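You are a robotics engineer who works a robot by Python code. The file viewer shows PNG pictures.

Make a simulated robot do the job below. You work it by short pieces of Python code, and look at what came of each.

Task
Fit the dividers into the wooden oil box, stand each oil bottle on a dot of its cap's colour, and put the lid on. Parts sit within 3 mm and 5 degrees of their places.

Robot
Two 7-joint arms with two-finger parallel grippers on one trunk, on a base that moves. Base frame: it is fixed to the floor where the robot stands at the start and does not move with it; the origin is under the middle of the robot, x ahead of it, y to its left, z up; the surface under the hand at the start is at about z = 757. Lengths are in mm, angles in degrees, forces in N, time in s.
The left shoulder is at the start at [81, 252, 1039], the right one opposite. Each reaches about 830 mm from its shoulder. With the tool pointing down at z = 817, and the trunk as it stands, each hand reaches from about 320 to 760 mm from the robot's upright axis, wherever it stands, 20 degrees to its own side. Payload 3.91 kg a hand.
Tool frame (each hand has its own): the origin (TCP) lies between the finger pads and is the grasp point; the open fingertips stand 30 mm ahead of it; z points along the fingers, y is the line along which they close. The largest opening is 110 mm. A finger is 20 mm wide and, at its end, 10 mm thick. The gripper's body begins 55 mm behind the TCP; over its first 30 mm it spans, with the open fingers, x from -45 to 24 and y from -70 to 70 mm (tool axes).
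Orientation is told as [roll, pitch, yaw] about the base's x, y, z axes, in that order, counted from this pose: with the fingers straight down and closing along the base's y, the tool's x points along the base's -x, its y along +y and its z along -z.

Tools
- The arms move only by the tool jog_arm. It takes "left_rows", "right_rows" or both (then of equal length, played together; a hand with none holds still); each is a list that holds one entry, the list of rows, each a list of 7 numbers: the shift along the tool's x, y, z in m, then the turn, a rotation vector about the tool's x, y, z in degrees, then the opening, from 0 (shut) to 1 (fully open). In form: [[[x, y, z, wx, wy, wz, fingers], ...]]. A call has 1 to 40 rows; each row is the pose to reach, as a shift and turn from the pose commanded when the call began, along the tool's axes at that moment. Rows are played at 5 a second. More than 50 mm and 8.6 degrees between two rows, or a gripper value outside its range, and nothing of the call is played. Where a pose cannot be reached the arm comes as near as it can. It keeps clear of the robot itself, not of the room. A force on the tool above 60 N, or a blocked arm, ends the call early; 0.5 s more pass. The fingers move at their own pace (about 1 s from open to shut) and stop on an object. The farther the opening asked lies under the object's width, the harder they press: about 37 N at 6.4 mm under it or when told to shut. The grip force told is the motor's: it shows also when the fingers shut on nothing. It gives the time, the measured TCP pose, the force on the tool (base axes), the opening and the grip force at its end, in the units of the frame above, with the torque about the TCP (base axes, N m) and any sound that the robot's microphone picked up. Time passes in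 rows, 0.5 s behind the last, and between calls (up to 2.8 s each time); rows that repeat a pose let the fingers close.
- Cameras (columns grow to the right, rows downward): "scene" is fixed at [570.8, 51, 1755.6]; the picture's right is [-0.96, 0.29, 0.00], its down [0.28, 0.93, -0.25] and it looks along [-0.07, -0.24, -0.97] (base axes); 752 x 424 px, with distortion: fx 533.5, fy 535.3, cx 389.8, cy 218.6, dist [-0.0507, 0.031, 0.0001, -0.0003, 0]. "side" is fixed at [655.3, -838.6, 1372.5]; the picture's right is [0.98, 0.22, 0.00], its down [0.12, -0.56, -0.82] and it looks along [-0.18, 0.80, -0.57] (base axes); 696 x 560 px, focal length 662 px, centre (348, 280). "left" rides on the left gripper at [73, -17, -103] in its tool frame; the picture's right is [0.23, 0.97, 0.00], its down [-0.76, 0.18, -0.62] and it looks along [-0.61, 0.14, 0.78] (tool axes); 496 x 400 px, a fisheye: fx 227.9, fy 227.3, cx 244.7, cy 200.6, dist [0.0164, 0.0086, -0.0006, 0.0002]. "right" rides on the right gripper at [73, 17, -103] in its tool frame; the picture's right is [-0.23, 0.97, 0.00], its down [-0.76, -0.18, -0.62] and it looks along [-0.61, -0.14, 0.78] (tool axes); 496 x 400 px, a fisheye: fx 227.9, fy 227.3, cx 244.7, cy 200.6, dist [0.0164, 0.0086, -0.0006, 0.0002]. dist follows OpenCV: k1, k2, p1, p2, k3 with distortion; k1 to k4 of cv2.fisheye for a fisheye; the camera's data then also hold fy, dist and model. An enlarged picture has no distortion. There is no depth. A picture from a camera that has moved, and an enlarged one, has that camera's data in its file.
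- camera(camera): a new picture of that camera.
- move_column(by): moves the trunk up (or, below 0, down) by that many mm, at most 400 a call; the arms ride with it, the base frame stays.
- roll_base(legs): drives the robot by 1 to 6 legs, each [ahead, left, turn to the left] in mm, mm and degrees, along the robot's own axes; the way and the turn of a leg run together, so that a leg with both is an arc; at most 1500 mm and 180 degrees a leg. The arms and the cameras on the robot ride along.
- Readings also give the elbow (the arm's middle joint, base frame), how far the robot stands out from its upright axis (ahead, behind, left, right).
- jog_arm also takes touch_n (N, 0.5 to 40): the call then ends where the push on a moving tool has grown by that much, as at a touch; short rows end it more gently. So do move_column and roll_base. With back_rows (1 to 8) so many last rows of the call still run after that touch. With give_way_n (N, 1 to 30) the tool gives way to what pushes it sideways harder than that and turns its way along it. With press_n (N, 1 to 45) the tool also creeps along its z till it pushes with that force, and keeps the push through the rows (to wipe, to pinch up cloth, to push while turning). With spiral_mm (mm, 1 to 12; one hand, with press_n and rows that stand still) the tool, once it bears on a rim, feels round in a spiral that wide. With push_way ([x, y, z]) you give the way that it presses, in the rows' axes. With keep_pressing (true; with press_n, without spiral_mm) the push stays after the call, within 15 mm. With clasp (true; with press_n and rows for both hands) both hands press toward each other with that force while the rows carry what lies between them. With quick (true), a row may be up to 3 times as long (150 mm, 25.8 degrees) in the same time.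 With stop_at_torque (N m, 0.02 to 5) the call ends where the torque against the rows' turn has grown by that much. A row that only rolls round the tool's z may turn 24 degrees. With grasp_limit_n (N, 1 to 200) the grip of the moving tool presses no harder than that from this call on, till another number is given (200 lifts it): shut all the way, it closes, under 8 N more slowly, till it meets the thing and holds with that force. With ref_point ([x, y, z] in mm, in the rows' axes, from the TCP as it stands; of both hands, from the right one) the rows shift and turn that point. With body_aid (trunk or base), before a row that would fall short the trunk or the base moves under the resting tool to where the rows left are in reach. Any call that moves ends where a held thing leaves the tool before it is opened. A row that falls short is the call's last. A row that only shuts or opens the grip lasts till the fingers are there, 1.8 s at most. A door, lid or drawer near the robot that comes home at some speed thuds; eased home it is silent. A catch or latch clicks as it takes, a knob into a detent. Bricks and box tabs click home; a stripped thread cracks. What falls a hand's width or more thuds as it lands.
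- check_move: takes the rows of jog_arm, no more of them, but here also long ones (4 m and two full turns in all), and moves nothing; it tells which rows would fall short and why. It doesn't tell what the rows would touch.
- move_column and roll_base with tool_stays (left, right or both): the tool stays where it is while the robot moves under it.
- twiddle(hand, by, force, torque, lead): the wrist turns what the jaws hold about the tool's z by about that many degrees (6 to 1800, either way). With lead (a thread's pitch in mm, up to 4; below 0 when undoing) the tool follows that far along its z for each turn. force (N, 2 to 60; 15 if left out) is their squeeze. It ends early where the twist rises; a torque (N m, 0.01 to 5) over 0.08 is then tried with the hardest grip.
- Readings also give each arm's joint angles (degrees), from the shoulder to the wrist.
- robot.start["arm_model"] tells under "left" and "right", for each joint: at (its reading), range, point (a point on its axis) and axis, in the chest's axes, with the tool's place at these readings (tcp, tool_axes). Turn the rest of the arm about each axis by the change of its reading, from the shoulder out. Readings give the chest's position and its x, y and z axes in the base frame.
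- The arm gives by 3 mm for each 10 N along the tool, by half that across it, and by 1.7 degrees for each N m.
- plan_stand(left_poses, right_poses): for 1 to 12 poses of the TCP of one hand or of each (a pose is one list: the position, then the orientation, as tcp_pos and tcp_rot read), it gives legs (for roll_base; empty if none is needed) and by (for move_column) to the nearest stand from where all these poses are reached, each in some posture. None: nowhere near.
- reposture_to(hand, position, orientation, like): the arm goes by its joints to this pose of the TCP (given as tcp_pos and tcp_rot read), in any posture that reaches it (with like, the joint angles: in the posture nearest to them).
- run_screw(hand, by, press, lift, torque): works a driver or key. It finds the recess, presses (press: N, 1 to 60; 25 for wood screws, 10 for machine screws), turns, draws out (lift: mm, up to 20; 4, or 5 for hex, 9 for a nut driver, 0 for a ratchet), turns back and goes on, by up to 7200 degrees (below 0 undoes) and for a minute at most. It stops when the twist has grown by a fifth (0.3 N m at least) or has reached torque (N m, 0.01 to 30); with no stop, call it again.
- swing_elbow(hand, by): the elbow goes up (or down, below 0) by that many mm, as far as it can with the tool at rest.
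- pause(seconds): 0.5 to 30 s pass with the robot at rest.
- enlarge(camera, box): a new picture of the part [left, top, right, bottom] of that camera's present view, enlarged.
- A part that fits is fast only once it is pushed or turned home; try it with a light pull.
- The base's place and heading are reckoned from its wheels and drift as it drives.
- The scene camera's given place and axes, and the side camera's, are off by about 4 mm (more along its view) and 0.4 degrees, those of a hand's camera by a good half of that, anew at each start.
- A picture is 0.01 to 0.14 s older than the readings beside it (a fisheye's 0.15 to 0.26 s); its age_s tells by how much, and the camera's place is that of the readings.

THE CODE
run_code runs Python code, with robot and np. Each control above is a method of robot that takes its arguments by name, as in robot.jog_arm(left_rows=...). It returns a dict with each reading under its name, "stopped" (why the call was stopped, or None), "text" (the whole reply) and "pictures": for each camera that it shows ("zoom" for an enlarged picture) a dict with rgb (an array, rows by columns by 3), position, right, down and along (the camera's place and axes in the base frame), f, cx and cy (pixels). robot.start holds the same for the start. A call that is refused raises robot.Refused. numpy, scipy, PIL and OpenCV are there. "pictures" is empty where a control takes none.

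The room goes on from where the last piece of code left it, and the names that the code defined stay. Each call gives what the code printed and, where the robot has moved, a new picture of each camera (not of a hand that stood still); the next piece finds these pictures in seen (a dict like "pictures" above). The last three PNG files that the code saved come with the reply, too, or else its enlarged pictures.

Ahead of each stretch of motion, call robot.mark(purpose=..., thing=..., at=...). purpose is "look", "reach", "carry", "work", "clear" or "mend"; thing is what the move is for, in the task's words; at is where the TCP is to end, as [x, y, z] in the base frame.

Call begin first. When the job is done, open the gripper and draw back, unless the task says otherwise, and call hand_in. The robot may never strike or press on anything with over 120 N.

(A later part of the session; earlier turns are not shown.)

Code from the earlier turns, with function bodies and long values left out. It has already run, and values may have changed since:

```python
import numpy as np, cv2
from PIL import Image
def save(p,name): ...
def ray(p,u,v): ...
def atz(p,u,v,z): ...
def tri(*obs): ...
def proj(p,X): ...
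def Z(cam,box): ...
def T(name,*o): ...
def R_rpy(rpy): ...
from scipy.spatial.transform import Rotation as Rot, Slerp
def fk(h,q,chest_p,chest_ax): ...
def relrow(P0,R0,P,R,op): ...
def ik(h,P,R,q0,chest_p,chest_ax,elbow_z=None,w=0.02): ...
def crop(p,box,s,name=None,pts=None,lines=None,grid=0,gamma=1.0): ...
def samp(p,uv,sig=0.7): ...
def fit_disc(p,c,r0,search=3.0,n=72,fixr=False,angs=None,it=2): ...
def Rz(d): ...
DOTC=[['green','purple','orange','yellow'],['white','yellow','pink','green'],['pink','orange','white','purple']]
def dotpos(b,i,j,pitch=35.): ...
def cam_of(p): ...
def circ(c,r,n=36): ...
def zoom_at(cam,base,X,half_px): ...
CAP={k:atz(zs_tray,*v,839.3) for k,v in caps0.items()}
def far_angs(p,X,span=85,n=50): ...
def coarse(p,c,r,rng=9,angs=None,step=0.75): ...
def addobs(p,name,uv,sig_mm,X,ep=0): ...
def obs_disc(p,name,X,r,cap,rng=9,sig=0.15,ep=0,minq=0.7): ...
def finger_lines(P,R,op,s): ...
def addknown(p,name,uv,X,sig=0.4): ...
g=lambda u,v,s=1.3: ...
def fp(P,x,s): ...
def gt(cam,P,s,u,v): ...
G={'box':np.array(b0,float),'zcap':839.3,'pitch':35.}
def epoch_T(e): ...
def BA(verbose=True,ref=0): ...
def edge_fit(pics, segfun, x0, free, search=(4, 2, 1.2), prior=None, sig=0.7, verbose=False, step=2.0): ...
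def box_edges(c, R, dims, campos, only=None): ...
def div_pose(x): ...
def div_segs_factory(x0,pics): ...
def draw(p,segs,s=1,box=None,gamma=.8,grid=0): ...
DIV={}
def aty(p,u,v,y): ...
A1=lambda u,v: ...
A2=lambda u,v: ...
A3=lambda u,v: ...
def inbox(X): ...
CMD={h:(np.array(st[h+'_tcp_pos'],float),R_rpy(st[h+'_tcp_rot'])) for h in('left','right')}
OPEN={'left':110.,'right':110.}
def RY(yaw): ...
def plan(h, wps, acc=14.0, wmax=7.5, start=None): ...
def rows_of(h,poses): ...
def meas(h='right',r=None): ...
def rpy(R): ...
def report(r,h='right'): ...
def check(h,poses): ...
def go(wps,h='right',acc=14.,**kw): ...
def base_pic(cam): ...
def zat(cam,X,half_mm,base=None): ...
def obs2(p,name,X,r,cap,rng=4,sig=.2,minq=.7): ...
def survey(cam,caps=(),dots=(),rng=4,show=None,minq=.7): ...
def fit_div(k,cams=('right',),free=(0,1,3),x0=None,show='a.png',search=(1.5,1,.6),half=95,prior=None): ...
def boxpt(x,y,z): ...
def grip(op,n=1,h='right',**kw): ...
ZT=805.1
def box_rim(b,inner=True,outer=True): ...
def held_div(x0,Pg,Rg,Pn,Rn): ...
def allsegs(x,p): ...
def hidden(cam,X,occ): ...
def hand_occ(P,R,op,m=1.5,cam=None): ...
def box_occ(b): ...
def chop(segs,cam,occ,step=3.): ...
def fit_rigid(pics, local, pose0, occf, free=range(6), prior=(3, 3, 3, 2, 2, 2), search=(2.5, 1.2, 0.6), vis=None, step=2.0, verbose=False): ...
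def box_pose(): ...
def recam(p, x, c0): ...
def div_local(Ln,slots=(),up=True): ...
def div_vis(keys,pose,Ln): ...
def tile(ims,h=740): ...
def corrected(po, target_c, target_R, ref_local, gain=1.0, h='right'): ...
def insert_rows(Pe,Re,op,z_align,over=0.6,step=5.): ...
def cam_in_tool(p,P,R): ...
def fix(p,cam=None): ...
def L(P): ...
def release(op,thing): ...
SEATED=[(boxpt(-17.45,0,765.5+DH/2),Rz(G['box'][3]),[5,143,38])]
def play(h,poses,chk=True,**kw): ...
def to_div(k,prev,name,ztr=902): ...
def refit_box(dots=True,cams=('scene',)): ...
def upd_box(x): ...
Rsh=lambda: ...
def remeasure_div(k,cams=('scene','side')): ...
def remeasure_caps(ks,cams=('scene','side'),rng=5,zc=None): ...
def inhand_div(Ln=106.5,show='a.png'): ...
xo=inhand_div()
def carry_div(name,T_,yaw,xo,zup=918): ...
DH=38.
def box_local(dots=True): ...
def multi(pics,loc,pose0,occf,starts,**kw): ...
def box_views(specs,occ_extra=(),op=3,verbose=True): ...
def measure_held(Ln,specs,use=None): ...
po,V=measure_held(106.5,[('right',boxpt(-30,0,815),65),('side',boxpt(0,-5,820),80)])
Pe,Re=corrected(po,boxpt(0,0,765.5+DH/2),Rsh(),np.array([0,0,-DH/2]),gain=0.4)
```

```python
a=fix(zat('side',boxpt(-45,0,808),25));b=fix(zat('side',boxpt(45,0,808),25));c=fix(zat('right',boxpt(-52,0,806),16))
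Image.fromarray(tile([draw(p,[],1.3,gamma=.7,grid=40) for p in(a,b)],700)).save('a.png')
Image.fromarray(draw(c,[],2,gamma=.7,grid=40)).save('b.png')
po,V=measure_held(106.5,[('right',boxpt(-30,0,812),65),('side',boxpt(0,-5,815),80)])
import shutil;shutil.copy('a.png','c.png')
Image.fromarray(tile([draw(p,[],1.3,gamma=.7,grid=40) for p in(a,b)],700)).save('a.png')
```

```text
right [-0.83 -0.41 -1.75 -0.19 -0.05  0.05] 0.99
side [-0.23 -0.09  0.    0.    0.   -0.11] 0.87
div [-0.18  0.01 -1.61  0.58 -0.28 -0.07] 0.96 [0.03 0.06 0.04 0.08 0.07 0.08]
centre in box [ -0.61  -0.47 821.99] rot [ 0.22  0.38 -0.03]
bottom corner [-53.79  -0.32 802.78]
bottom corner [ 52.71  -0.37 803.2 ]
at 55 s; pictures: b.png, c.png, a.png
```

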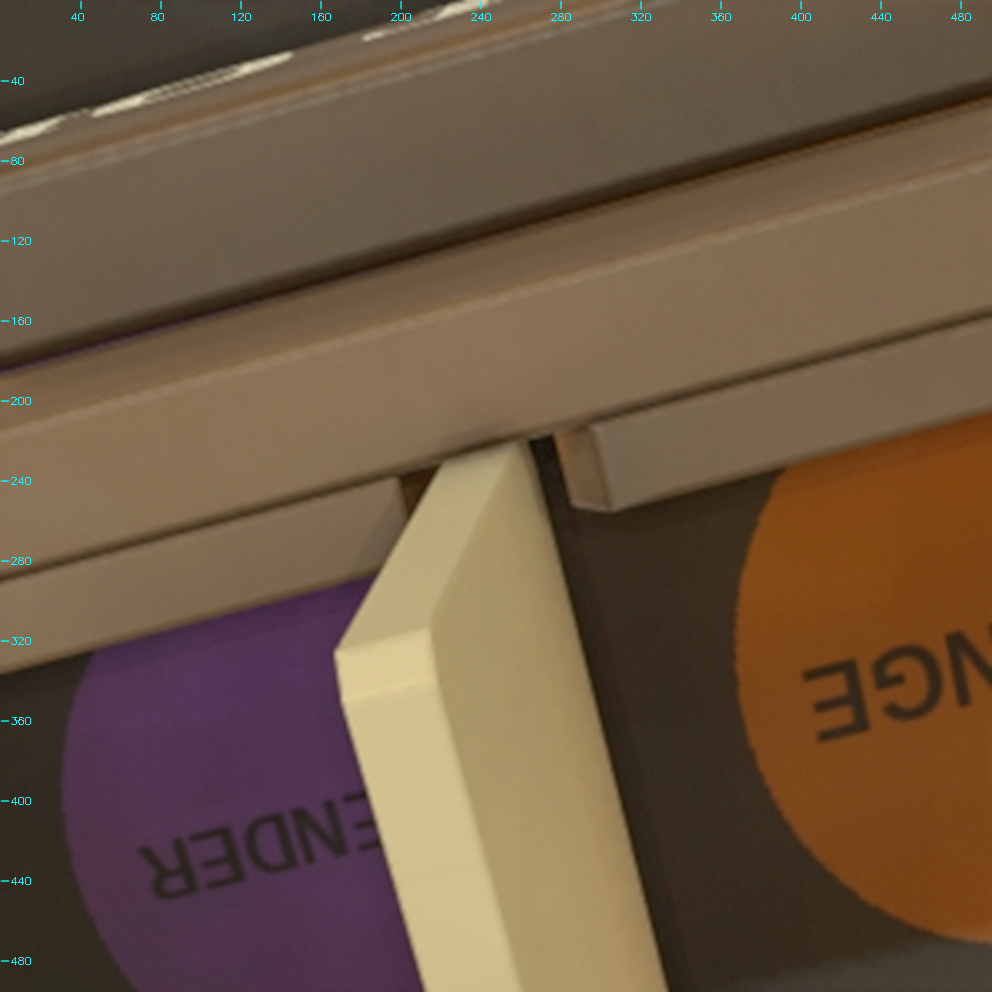

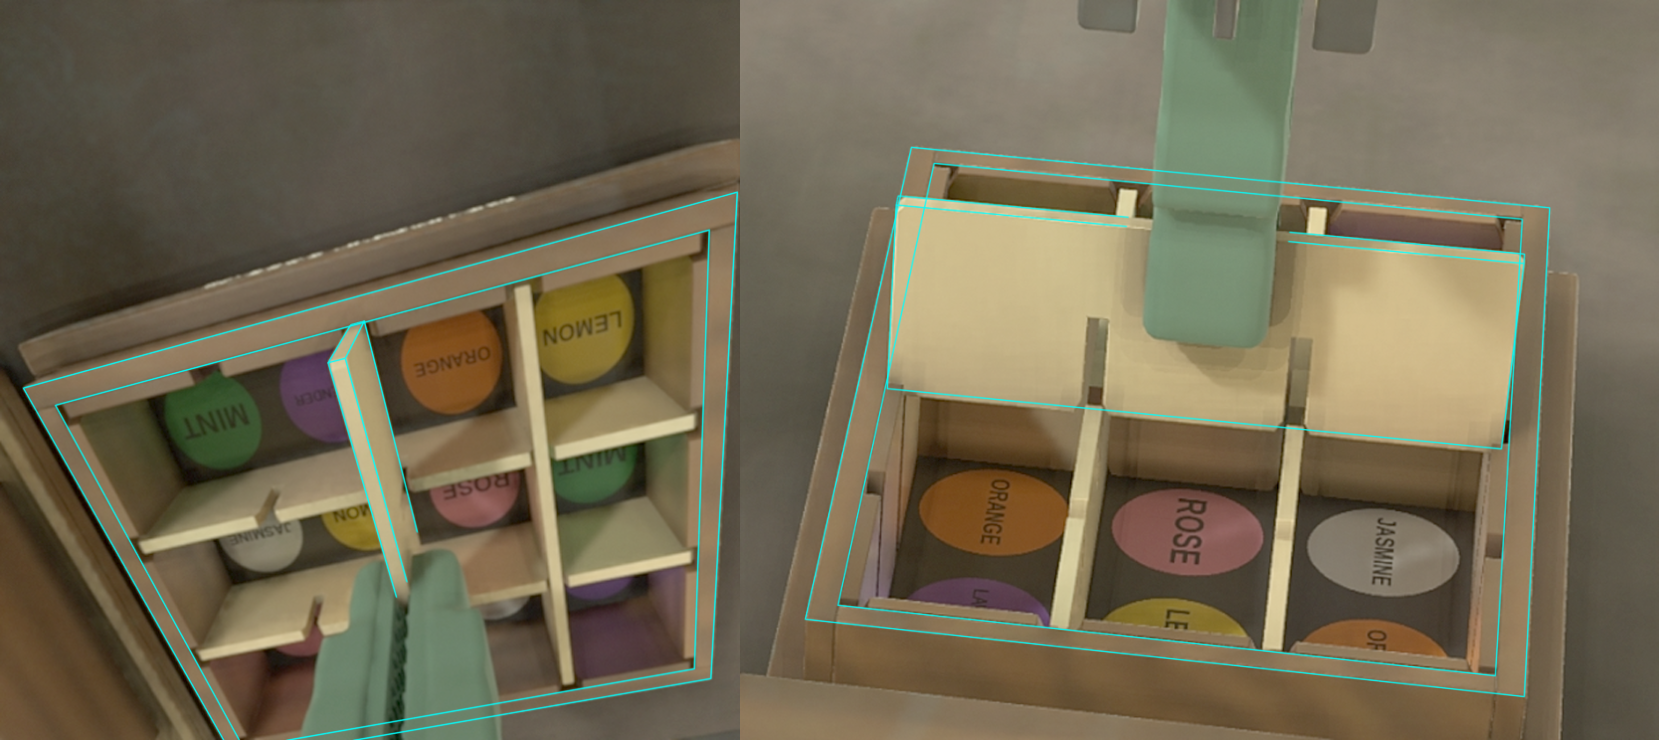

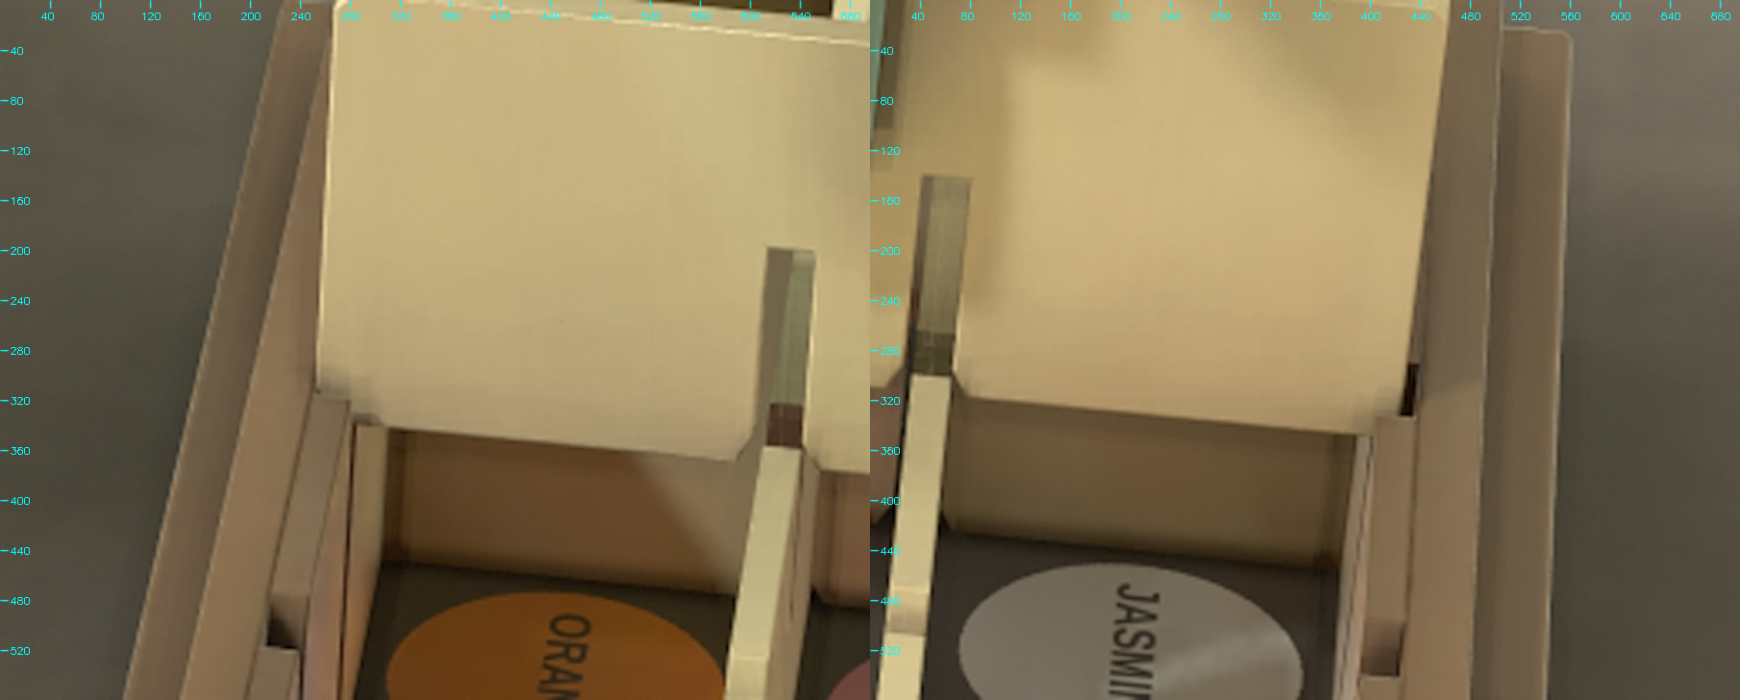

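```python
P,R=CMD['right'];Pe=np.array([P[0]+.5,P[1]+.35,814.3])
zs=[853,851,848]+np.arange(843,817,-5).tolist()+[815.5,813.6]
robot.mark(purpose='carry',thing='second short divider into its grooves',at=L(Pe))
r=play('right',[(np.array([Pe[0],Pe[1],z]),R,0) for z in zs],touch_n=5)
Image.fromarray(tile([crop(zat('side',boxpt(0,0,800),70),[0,0,700,560],1.3,gamma=.7),crop(zat('right',boxpt(-20,0,800),45),[0,0,700,560],1.5,gamma=.7)])).save('b.png')
```

```text
t 58.1 stop: stopped in row 11 (right hand): the force on the tool changed by as much as was asked; the commanded pose now lies on the row's line, as far along as the tool got | pos [605.9  21.  817.9] rot [-0.1, 0.1, 1.6] | meas-cmd [0.69 0.6  4.3 ] [ 0.08  0.03 -0.08] 
   F [-0.8, 0.0, 0.4] M [0.02, 0.03, -0.02] open 1.7 grip 37.1 q [120.7, 7.6, -97.1, 83.5, 89.3, -82.6, 74.4] base [88.8, -3.3, -0.1] chest [153.8, -0.3, 1071.5]
   CMD now [605.21  20.4  817.9 ]
at 58 s; pictures: scene, right, side, b.png
```

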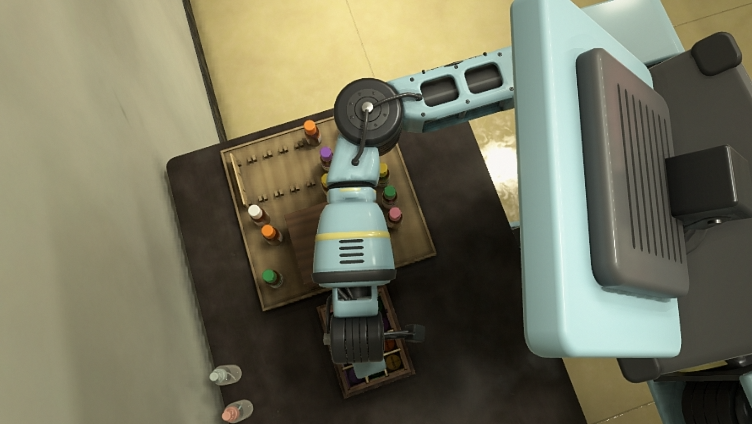

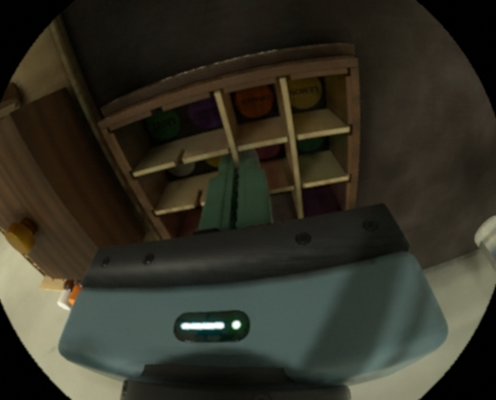

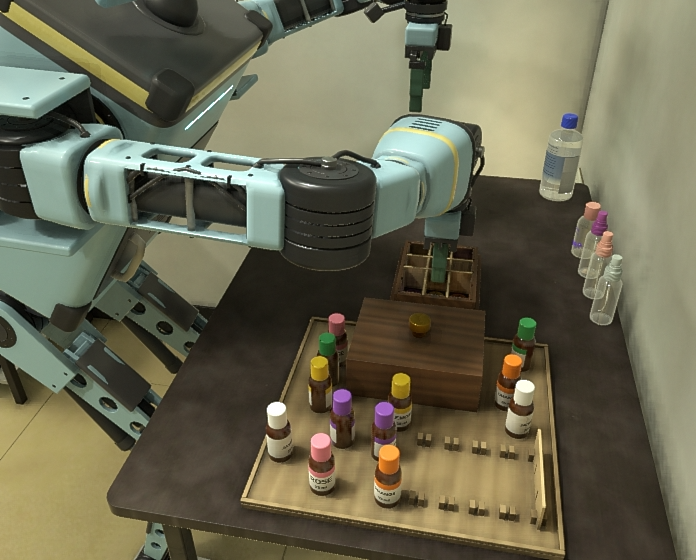

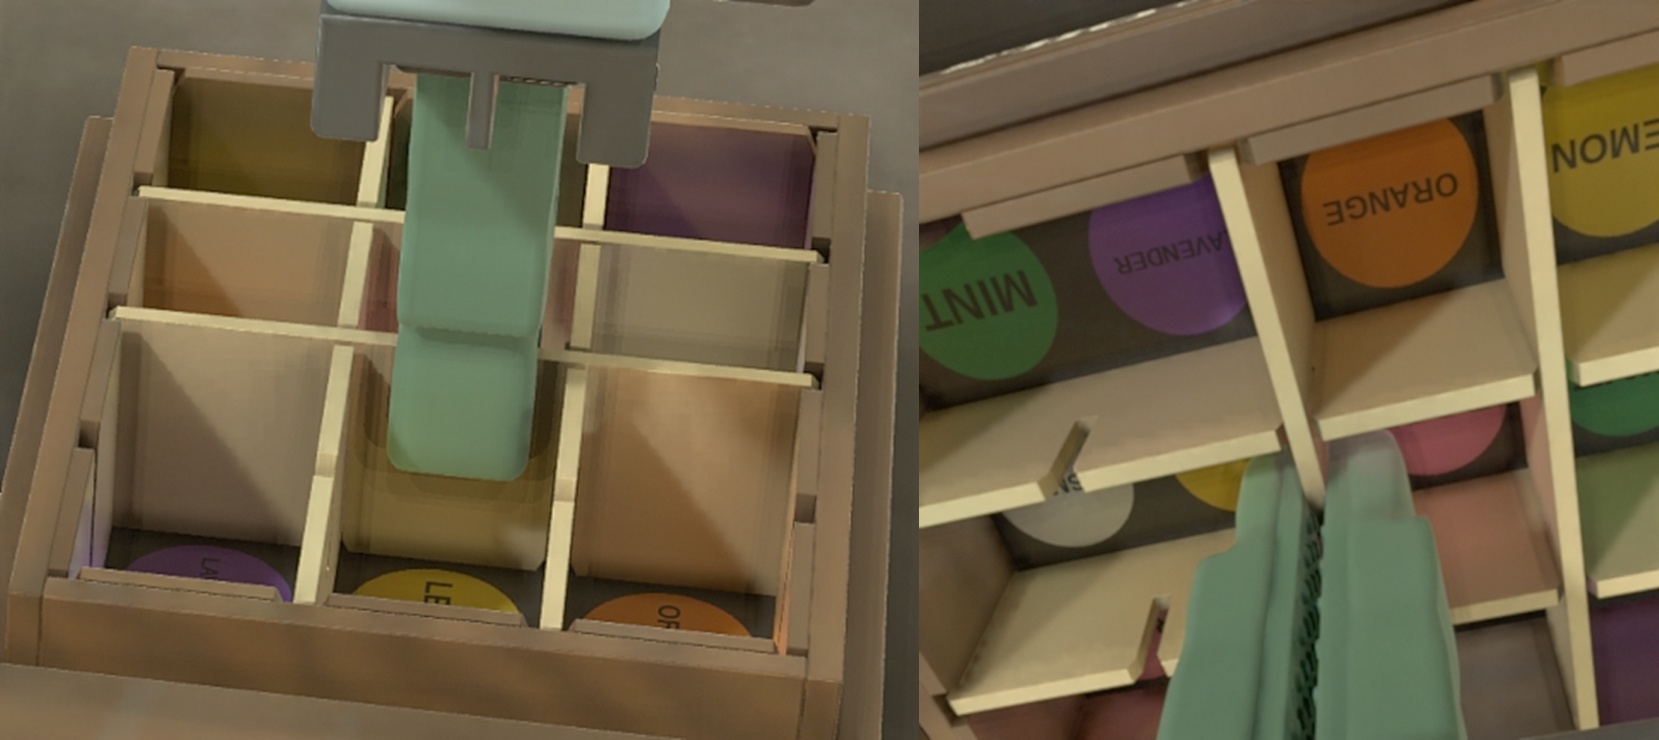

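```python
SEATED=[(boxpt(s*17.45,0,765+DH/2),Rz(G['box'][3]),[5,143,39]) for s in(-1,1)]+[(boxpt(0,y,765+DH/2),Rsh(),[5,108,39]) for y in(34.9,0)]
DIV['S3'][0]+=1.3;DIV['S3'][1]-=.5
r=to_div('S3','second short divider','third short divider')
def inhand_div(Ln=106.5,show='a.png'):
    Pn,Rn=CMD['right'];Rd=np.stack([-Rn[:,1],-Rn[:,0],-Rn[:,2]],1)
    if np.linalg.det(Rd)<0: Rd[:,0]*=-1
    pd_=(Pn+[0,0,802.9-814-DH/2-1.5],Rd);p=fix(zat('right',Pn+Rn@[32,0,25],42));keys,loc=div_local(Ln)
    po,x,q,sd,fn=multi([p],loc,pd_,lambda p:hand_occ(Pn,Rn,OPEN['right'],cam='right'),[(a,0,0) for a in(-1.5,0,1.5)],vis=div_vis(keys,pd_,Ln),search=(1.4,1,.5),step=1.5,prior=(3,3,.3,.05,.3,.5))
    print('in hand',x,q,sd)
    Image.fromarray(draw(p,list(fn(p)),1.6,gamma=.7)).save(show);return x
xo=inhand_div()
x,pics=refit_box()
Image.fromarray(draw(pics[0],box_rim(G['box']),2,gamma=.6,box=[150,0,620,424])).save('b.png')
```

```text
22 every row is in reach
t 58.7 stop: None | pos [605.8  21.  817.9] rot [-0.1, 0.1, 1.6] | meas-cmd [0.59 0.6  0.  ] [ 0.08  0.03 -0.08] 
   F [0.2, -0.3, -0.3] M [-0.01, 0.0, 0.0] open 12.8 grip 0.2 q [120.7, 7.6, -97.2, 83.5, 89.3, -82.6, 74.4] base [88.8, -3.3, -0.1] chest [153.9, -0.4, 1071.5]
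t 63.6 stop: None | pos [ 754.3 -334.1  813.5] rot [-0.2, -0.1, 91.1] | meas-cmd [ 1.09  0.03 -0.5 ] [ 0.1  -0.2  -0.13] 
   F [-0.1, 0.4, 0.1] M [0.0, -0.02, -0.02] open 12.8 grip 0.0 q [117.7, 35.1, -92.8, 56.8, 89.9, -83.2, -69.5] base [88.8, -3.3, -0.1] chest [152.1, -1.0, 1073.5]
in hand [-0.3   0.27  0.08  0.01  0.37  0.1 ] 0.98 [0.07 0.1  0.41 0.07 0.09 0.08]
box shift [-0.11 -0.14 -0.03] 0.92
at 64 s; pictures: scene, right, side, a.png, b.png
```

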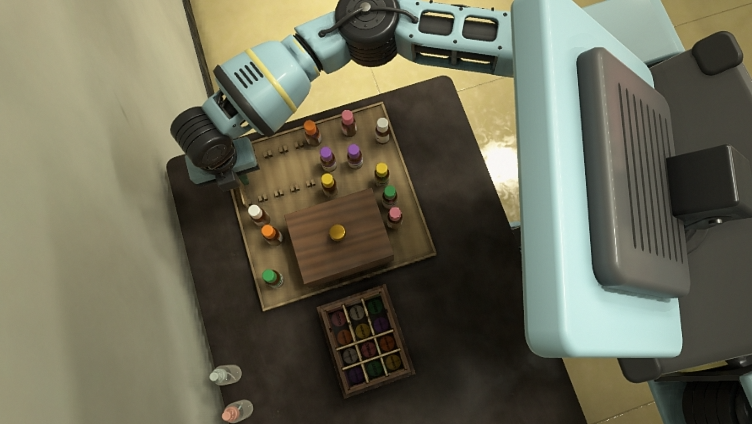

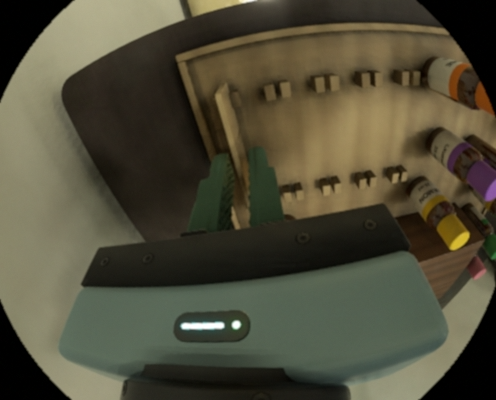

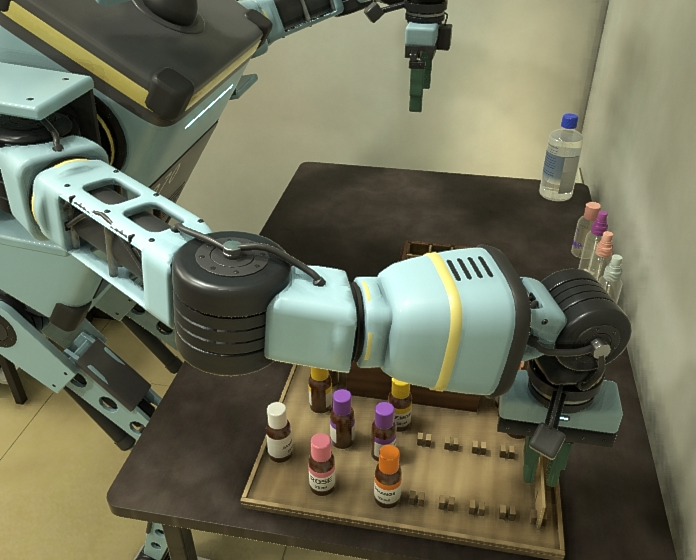

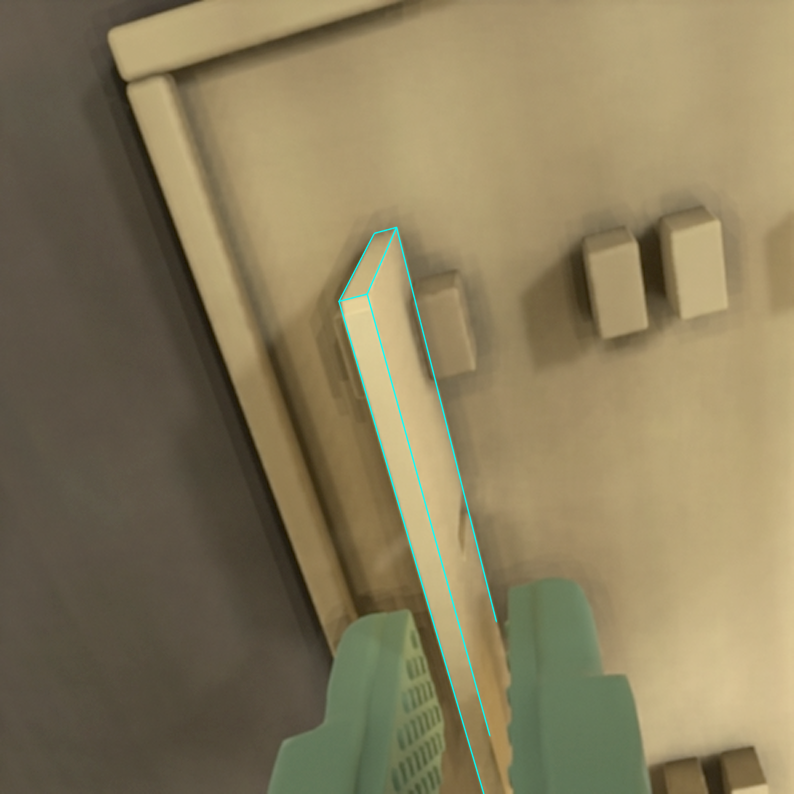

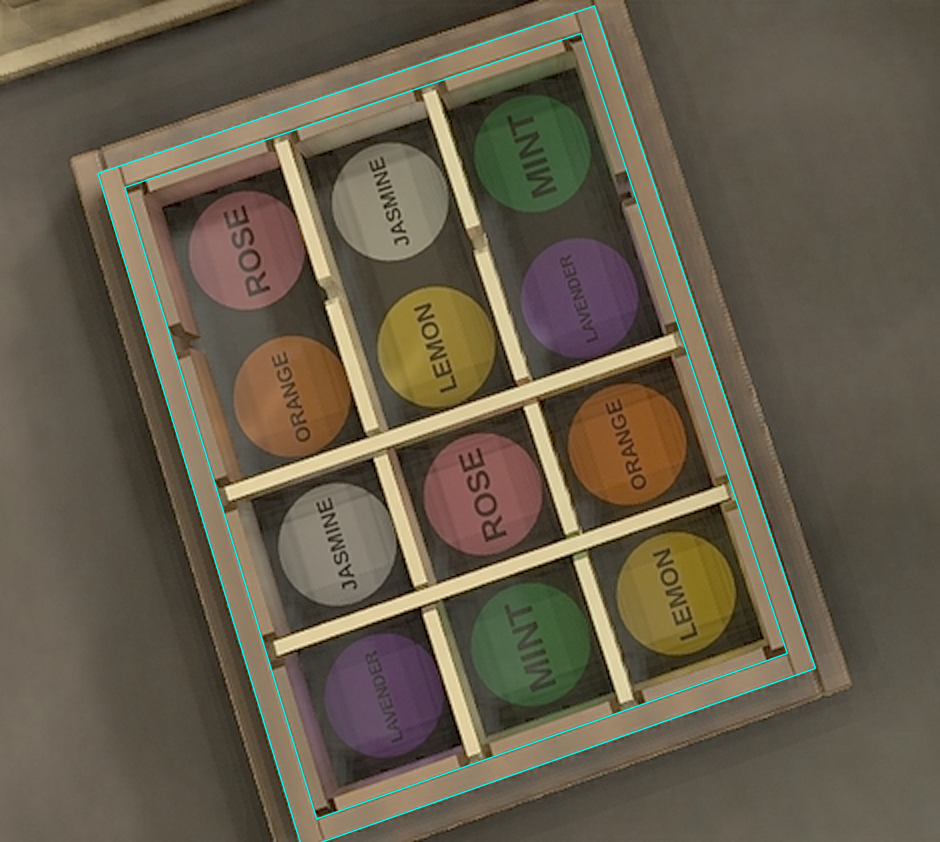

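```python
upd_box(x)
r=carry_div('third short divider',boxpt(0,-34.9,863),G['box'][3]+.1,xo)
po,V=measure_held(106.5,[('right',boxpt(-30,-25,815),65),('side',boxpt(0,-25,820),80)])
```

```text
t 64.2 stop: None | pos [ 753.9 -334.1  813.3] rot [-0.2, -0.1, 91.2] | meas-cmd [ 0.99 -0.16 -0.7 ] [ 0.1  -0.2  -0.09] 
   F [-0.5, -0.3, 0.0] M [0.03, 0.05, 0.03] open 1.7 grip 36.8 q [117.7, 35.2, -92.7, 56.9, 89.9, -83.3, -69.5] base [88.8, -3.3, -0.1] chest [152.1, -1.1, 1073.5]
t 69.1 stop: None | pos [605.5 -15.6 861.5] rot [0.3, -0.2, 1.8] | meas-cmd [-0.49 -1.12 -1.5 ] [ 0.31 -0.19  0.1 ] 
   F [0.4, -0.1, -0.1] M [-0.02, -0.01, 0.02] open 1.7 grip 36.6 q [124.1, 14.2, -94.5, 89.9, 91.8, -85.7, 73.7] base [88.8, -3.3, -0.1] chest [154.1, 0.4, 1074.3]
right [ 0.16 -0.43  0.29 -0.31  0.24 -0.25] 0.99
side [-0.03 -0.05  0.    0.    0.   -0.06] 0.88
div [-0.9   0.15  0.91  0.57 -0.06  0.19] 0.96 [0.03 0.05 0.04 0.07 0.06 0.08]
centre in box [ -0.9  -34.73 833.81] rot [0.07 0.56 0.29]
bottom corner [-54.12 -34.81 814.74]
bottom corner [ 52.37 -34.27 814.88]
at 69 s; pictures: scene, right, side, a.png
```

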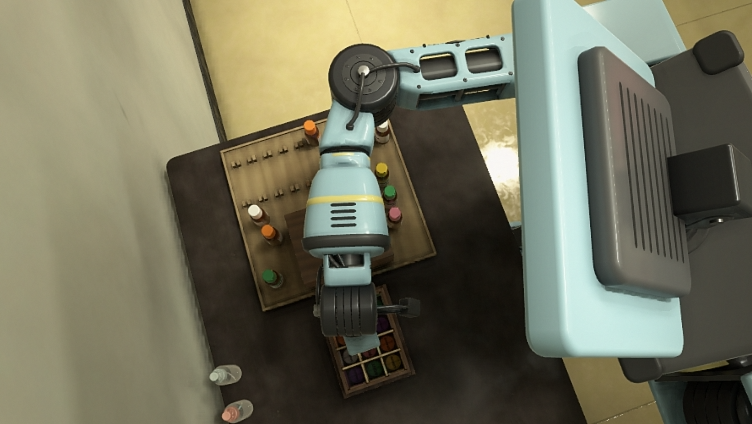

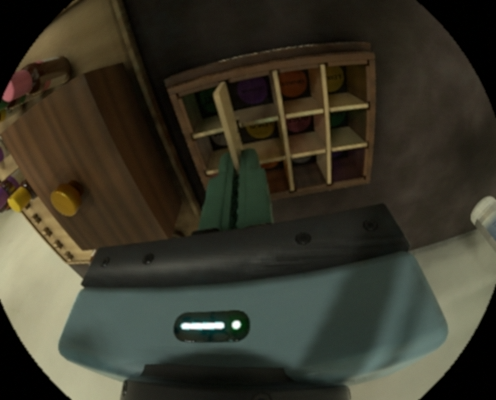

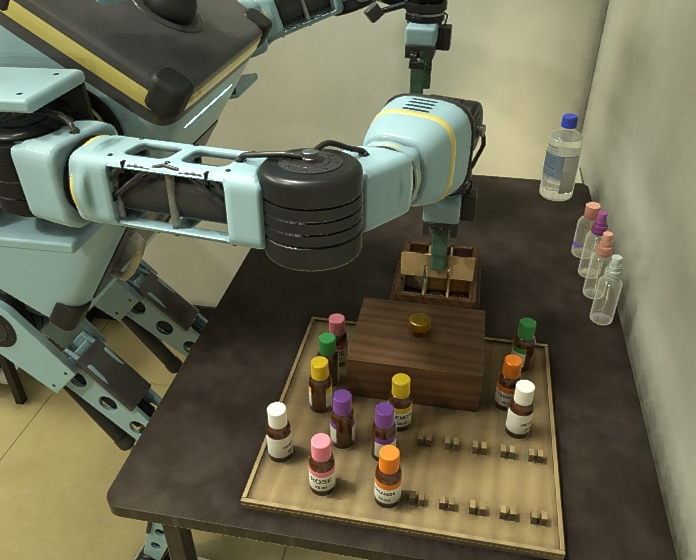

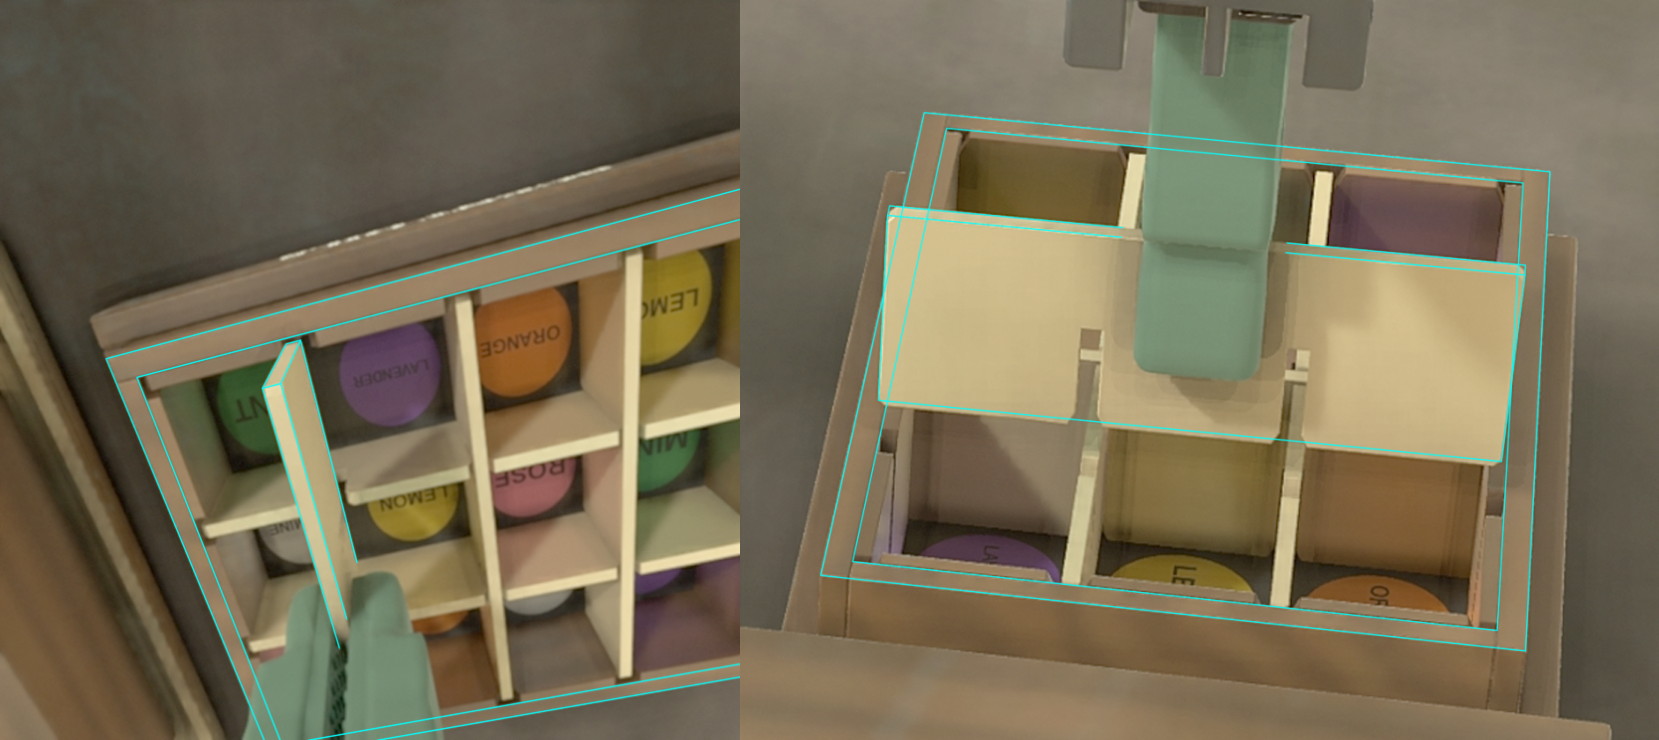

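```python
Pe,Re=corrected(po,boxpt(0,-34.9,765+DH/2),Rsh(),np.array([0,0,-DH/2]),gain=0.4)
print(Pe,rpy(Re))
robot.mark(purpose='carry',thing='third short divider into its grooves',at=L(Pe))
r=play('right',insert_rows(Pe,Re,0,858),touch_n=6)
Image.fromarray(tile([crop(zat('side',boxpt(0,-10,800),70),[0,0,700,560],1.3,gamma=.7),crop(zat('right',boxpt(-20,-30,800),45),[0,0,700,560],1.5,gamma=.7)])).save('b.png')
remeasure_caps(CAP.keys())
```

```text
[606.89 -14.62 813.19] [-0.23  0.03  1.58]
t 71.9 stop: None | pos [606.5 -13.  812.6] rot [-0.1, -0.2, 1.5] | meas-cmd [-0.39  1.62  0.01] [ 0.13 -0.23 -0.08] 
   F [0.7, -1.0, 0.8] M [0.01, -0.02, 0.03] open 1.7 grip 37.5 q [120.1, 13.2, -97.6, 88.3, 88.0, -82.0, 73.8] base [88.8, -3.3, -0.1] chest [154.2, 0.3, 1074.6]
white1 [ 461.81 -345.68  839.61] moved [[0.3, -0.2]]
pink1 [ 520.69 -379.71  839.6 ] moved [[0.4, 0.0]]
orange1 [ 593.42 -380.46  839.61] moved [[0.5, 0.0], [0.3, -0.0]]
purple1 [ 528.16 -310.89  839.59] moved [[0.4, -0.1]]
purple2 [ 578.33 -320.64  839.58] moved [[0.3, -0.0]]
yellow1 [ 489.05 -261.23  839.59] moved [[0.5, 0.0], [0.4, -0.0]]
yellow2 [ 589.33 -270.45  839.6 ] moved [[0.3, -0.0]]
green1 [ 487.49 -215.29  839.59] moved [[0.4, 0.0], [0.3, -0.1]]
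pink2 [ 490.34 -174.47  839.6 ] moved [[0.3, -0.1], [0.2, -0.1]]
white2 [ 730.03 -251.9   839.6 ] moved [[0.3, 0.1], [0.3, 0.0]]
orange2 [ 715.92 -209.33  839.58] moved [[0.3, 0.1], [0.3, 0.0]]
green2 [ 733.44 -131.64  839.59] moved [[0.2, 0.1], [0.2, 0.1]]
at 72 s; pictures: scene, right, side, b.png
```

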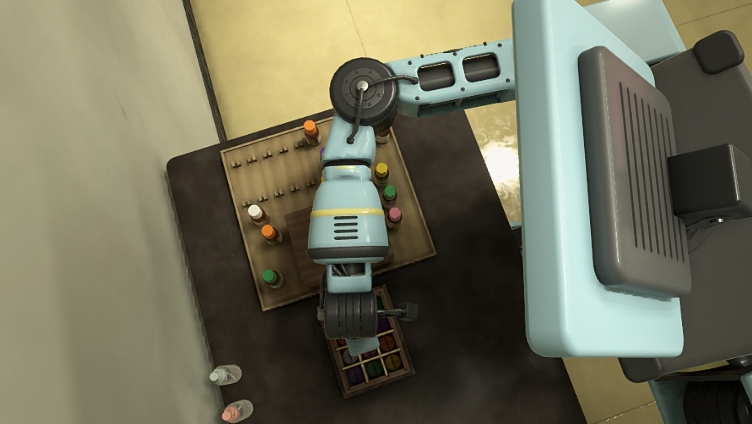

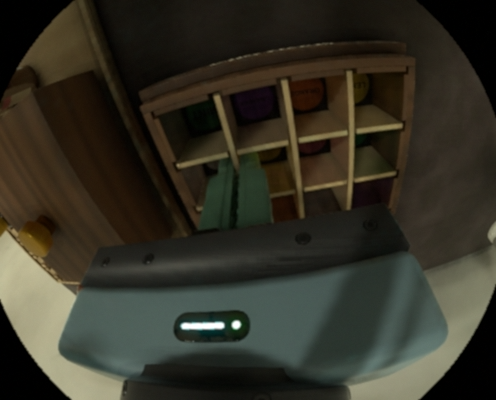

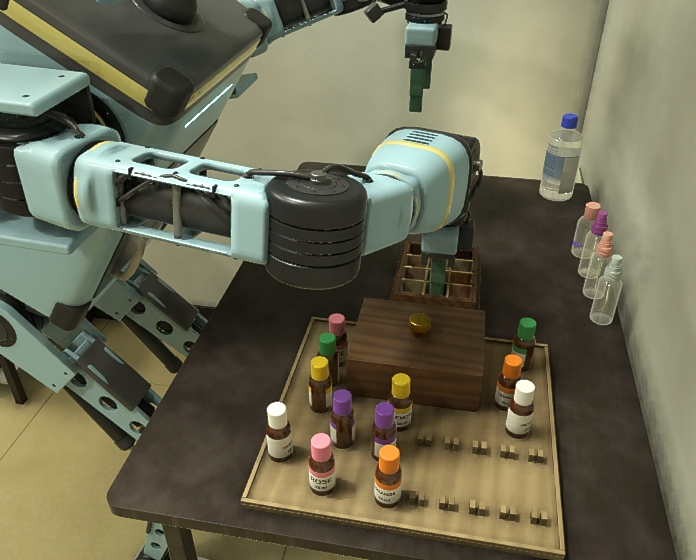

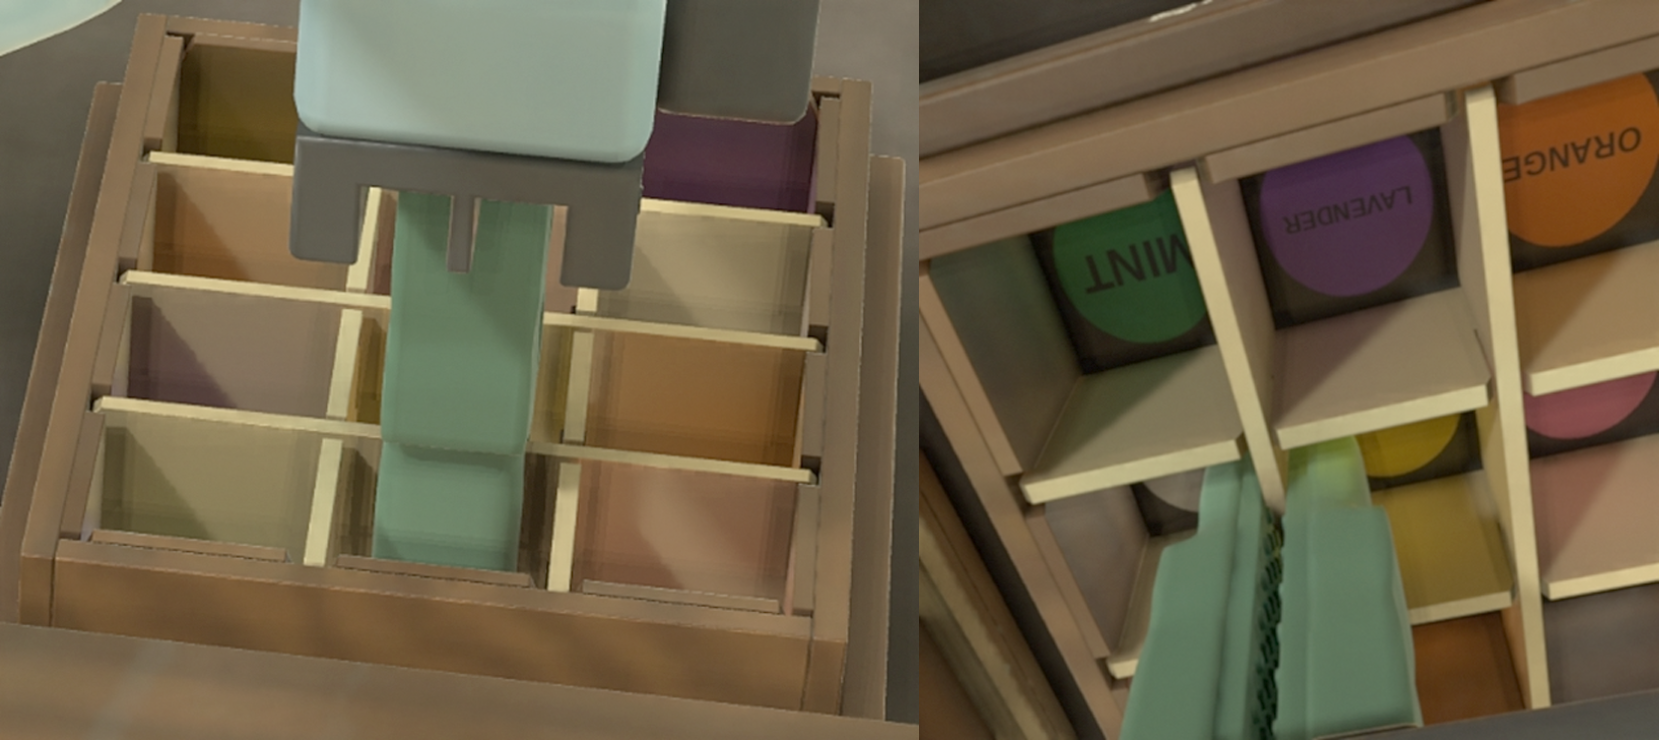

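```python
SEATED.append((boxpt(0,-34.9,765+DH/2),Rsh(),[5,108,39]))
X=G['X']['pink1'];p=fix(zat('side',X-[0,0,38],50))
Ls=[proj(p,circ([X[0],X[1],z],r)) for z,r in((839.6,10.5),(821,10.5),(810,14),(766,14))]
_=crop(p,[200,0,500,560],2,'a.png',lines=Ls,grid=20,gamma=.7)
zd_lid=fix(zat('side',[600,-170,810],95));zs_lid=fix(zat('scene',[600,-170,820],130))
# lid: cuboid fit
def lid_segs_factory(x0,pics,occ):
    pose=lambda x:(np.array([x[0],x[1],(x[2]+764.6)/2]),Rz(x[3]),[x[4],x[5],x[2]-764.6])
    keep={}
    for p in pics:
        e=box_edges(*pose(x0),p['position']);ks=[k for k,v in e.items() if v[2] and not(k[0]!=2 and k[2]==-1)]
        keep[id(p)]=[(ks[i],a,b) for i,a,b in chop([e[k][:2] for k in ks],p['position'],occ)]
    def fn(x,p):
        e=box_edges(*pose(x),p['position']);return [(e[k][0]+(e[k][1]-e[k][0])*a,e[k][0]+(e[k][1]-e[k][0])*b) for k,a,b in keep[id(p)]]
    return fn
def bottle_occ(Xs): return [(np.array([X[0],X[1],X[2]-48]),np.eye(3),[28,28,56]) for X in Xs]+[(np.array([X[0],X[1],X[2]-10]),np.eye(3),[21,21,22]) for X in Xs]
A=lambda u,v:((u+.5)/1.5-.5,(v+.5)/1.5-.5)
x0=np.array([598,-168,828,1.3,166.4,131.2]);fn=lid_segs_factory(x0,[zd_lid],bottle_occ(G['X'][k] for k in CAP))
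_=crop(zd_lid,[0,0,700,560],1.5,'b.png',lines=[proj(zd_lid,np.array(s)) for s in fn(x0,zd_lid)],grid=20)
```

```text
at 72 s; pictures: a.png, b.png
```

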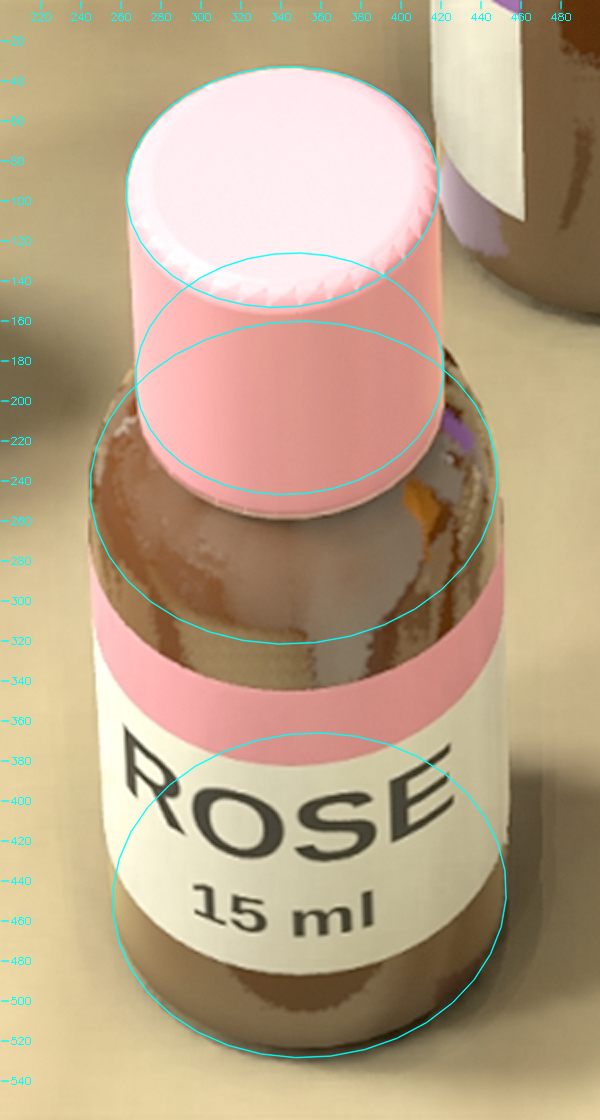

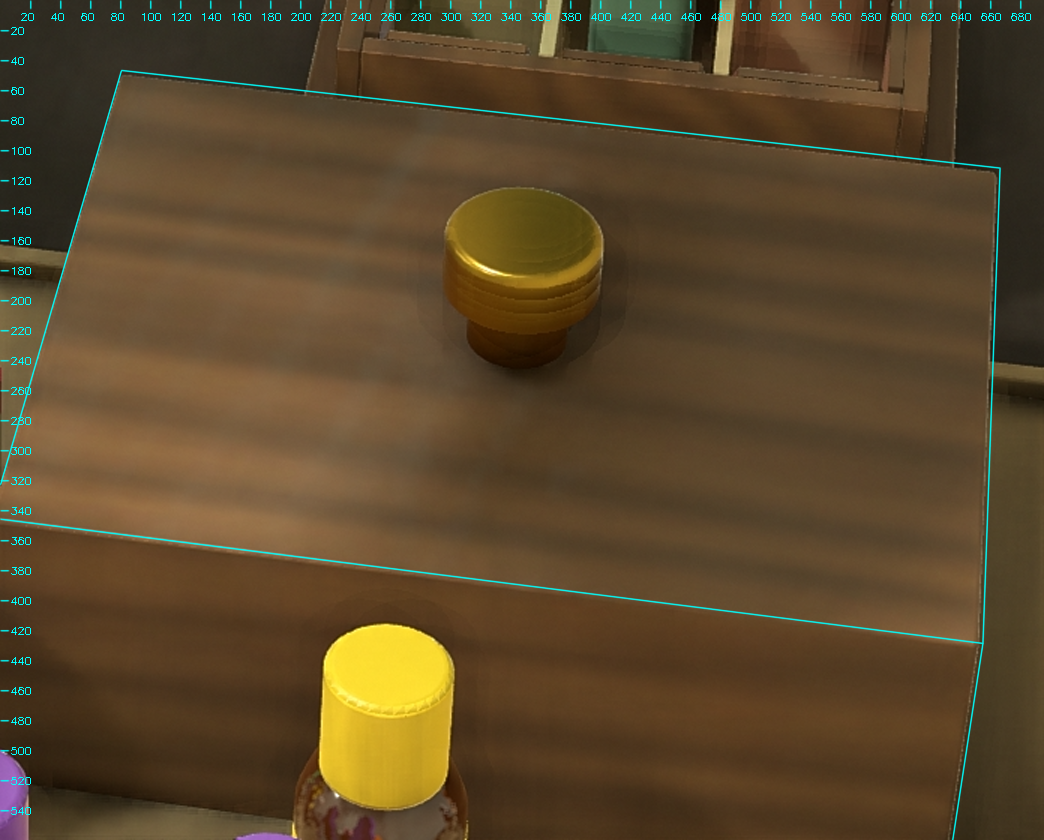

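```python
x,q,sd=edge_fit([zd_lid,zs_lid],lid_segs_factory(x0,[zd_lid],bottle_occ(G['X'][k] for k in CAP)).__call__ if False else (lambda fz:lambda x,p:fz(x,p))(lid_segs_factory(x0,[zd_lid,zs_lid],bottle_occ(G['X'][k] for k in CAP))),x0,[0,1,2,3,4,5],search=(2,1,.6),prior=[3,3,3,2,1,1])
LID=x;print(LID,q,sd)
ORDER=[((2,3),'purple2'),((1,3),'green2'),((0,3),'yellow2'),((2,2),'white2'),((1,2),'pink2'),((0,2),'orange2'),((2,1),'orange1'),((1,1),'yellow1'),((0,1),'purple1'),((2,0),'pink1'),((1,0),'white1'),((0,0),'green1')]
for (i,j),k in ORDER: assert DOTC[i][j]==k[:-1]
def finger_pts(X,yaw,op):
    R=RY(yaw);u=np.linspace(-10,10,9);w=np.linspace(op/2,op/2+10,5)
    q=np.array([[a,s*b,0] for a in u for b in w for s in(-1,1)]);return (X+q@R.T)[:,:2]
def clearance(k,yaw,left,op=31):
    F=finger_pts(G['X'][k],yaw,op);c=[np.linalg.norm(F-G['X'][o][:2],axis=1).min()-10.5 for o in left if o!=k]
    l=abs((F-LID[:2])@Rz(LID[3])[:2,:2])-LID[4:6]/2;c.append(np.linalg.norm(np.maximum(l,0),axis=1).min())
    return min(c)
left=[k for _,k in ORDER];PYAW={}
for _,k in ORDER:
    ys=np.arange(0,92,5)+1.6;cs=np.array([clearance(k,y,left) for y in ys]);ok=cs>=min(9,cs.max()-.3)
    y=ys[ok][np.argmin(abs(ys[ok]-46.6))];PYAW[k]=y;print(k,G['X'][k],y,round(clearance(k,y,left),1));left.remove(k)
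```

```text
[ 597.78 -168.07  827.24    1.23  165.99  130.73] 0.89 [0.02 0.03 0.03 0.02 0.04 0.05]
purple2 [ 578.33 -320.64  839.58] 46.6 14.3
green2 [ 733.44 -131.64  839.59] 46.6 28.2
yellow2 [ 589.33 -270.45  839.6 ] 46.6 11.8
white2 [ 730.03 -251.9   839.6 ] 56.6 9.8
pink2 [ 490.34 -174.47  839.6 ] 1.6 4.8
orange2 [ 715.92 -209.33  839.58] 46.6 9.1
orange1 [ 593.42 -380.46  839.61] 46.6 37.8
yellow1 [ 489.05 -261.23  839.59] 46.6 12.9
purple1 [ 528.16 -310.89  839.59] 46.6 37.5
pink1 [ 520.69 -379.71  839.6 ] 46.6 30.6
white1 [ 461.81 -345.68  839.61] 46.6 101.5
green1 [ 487.49 -215.29  839.59] 21.6 10.0
at 72 s; pictures: none, as the robot has not moved
```

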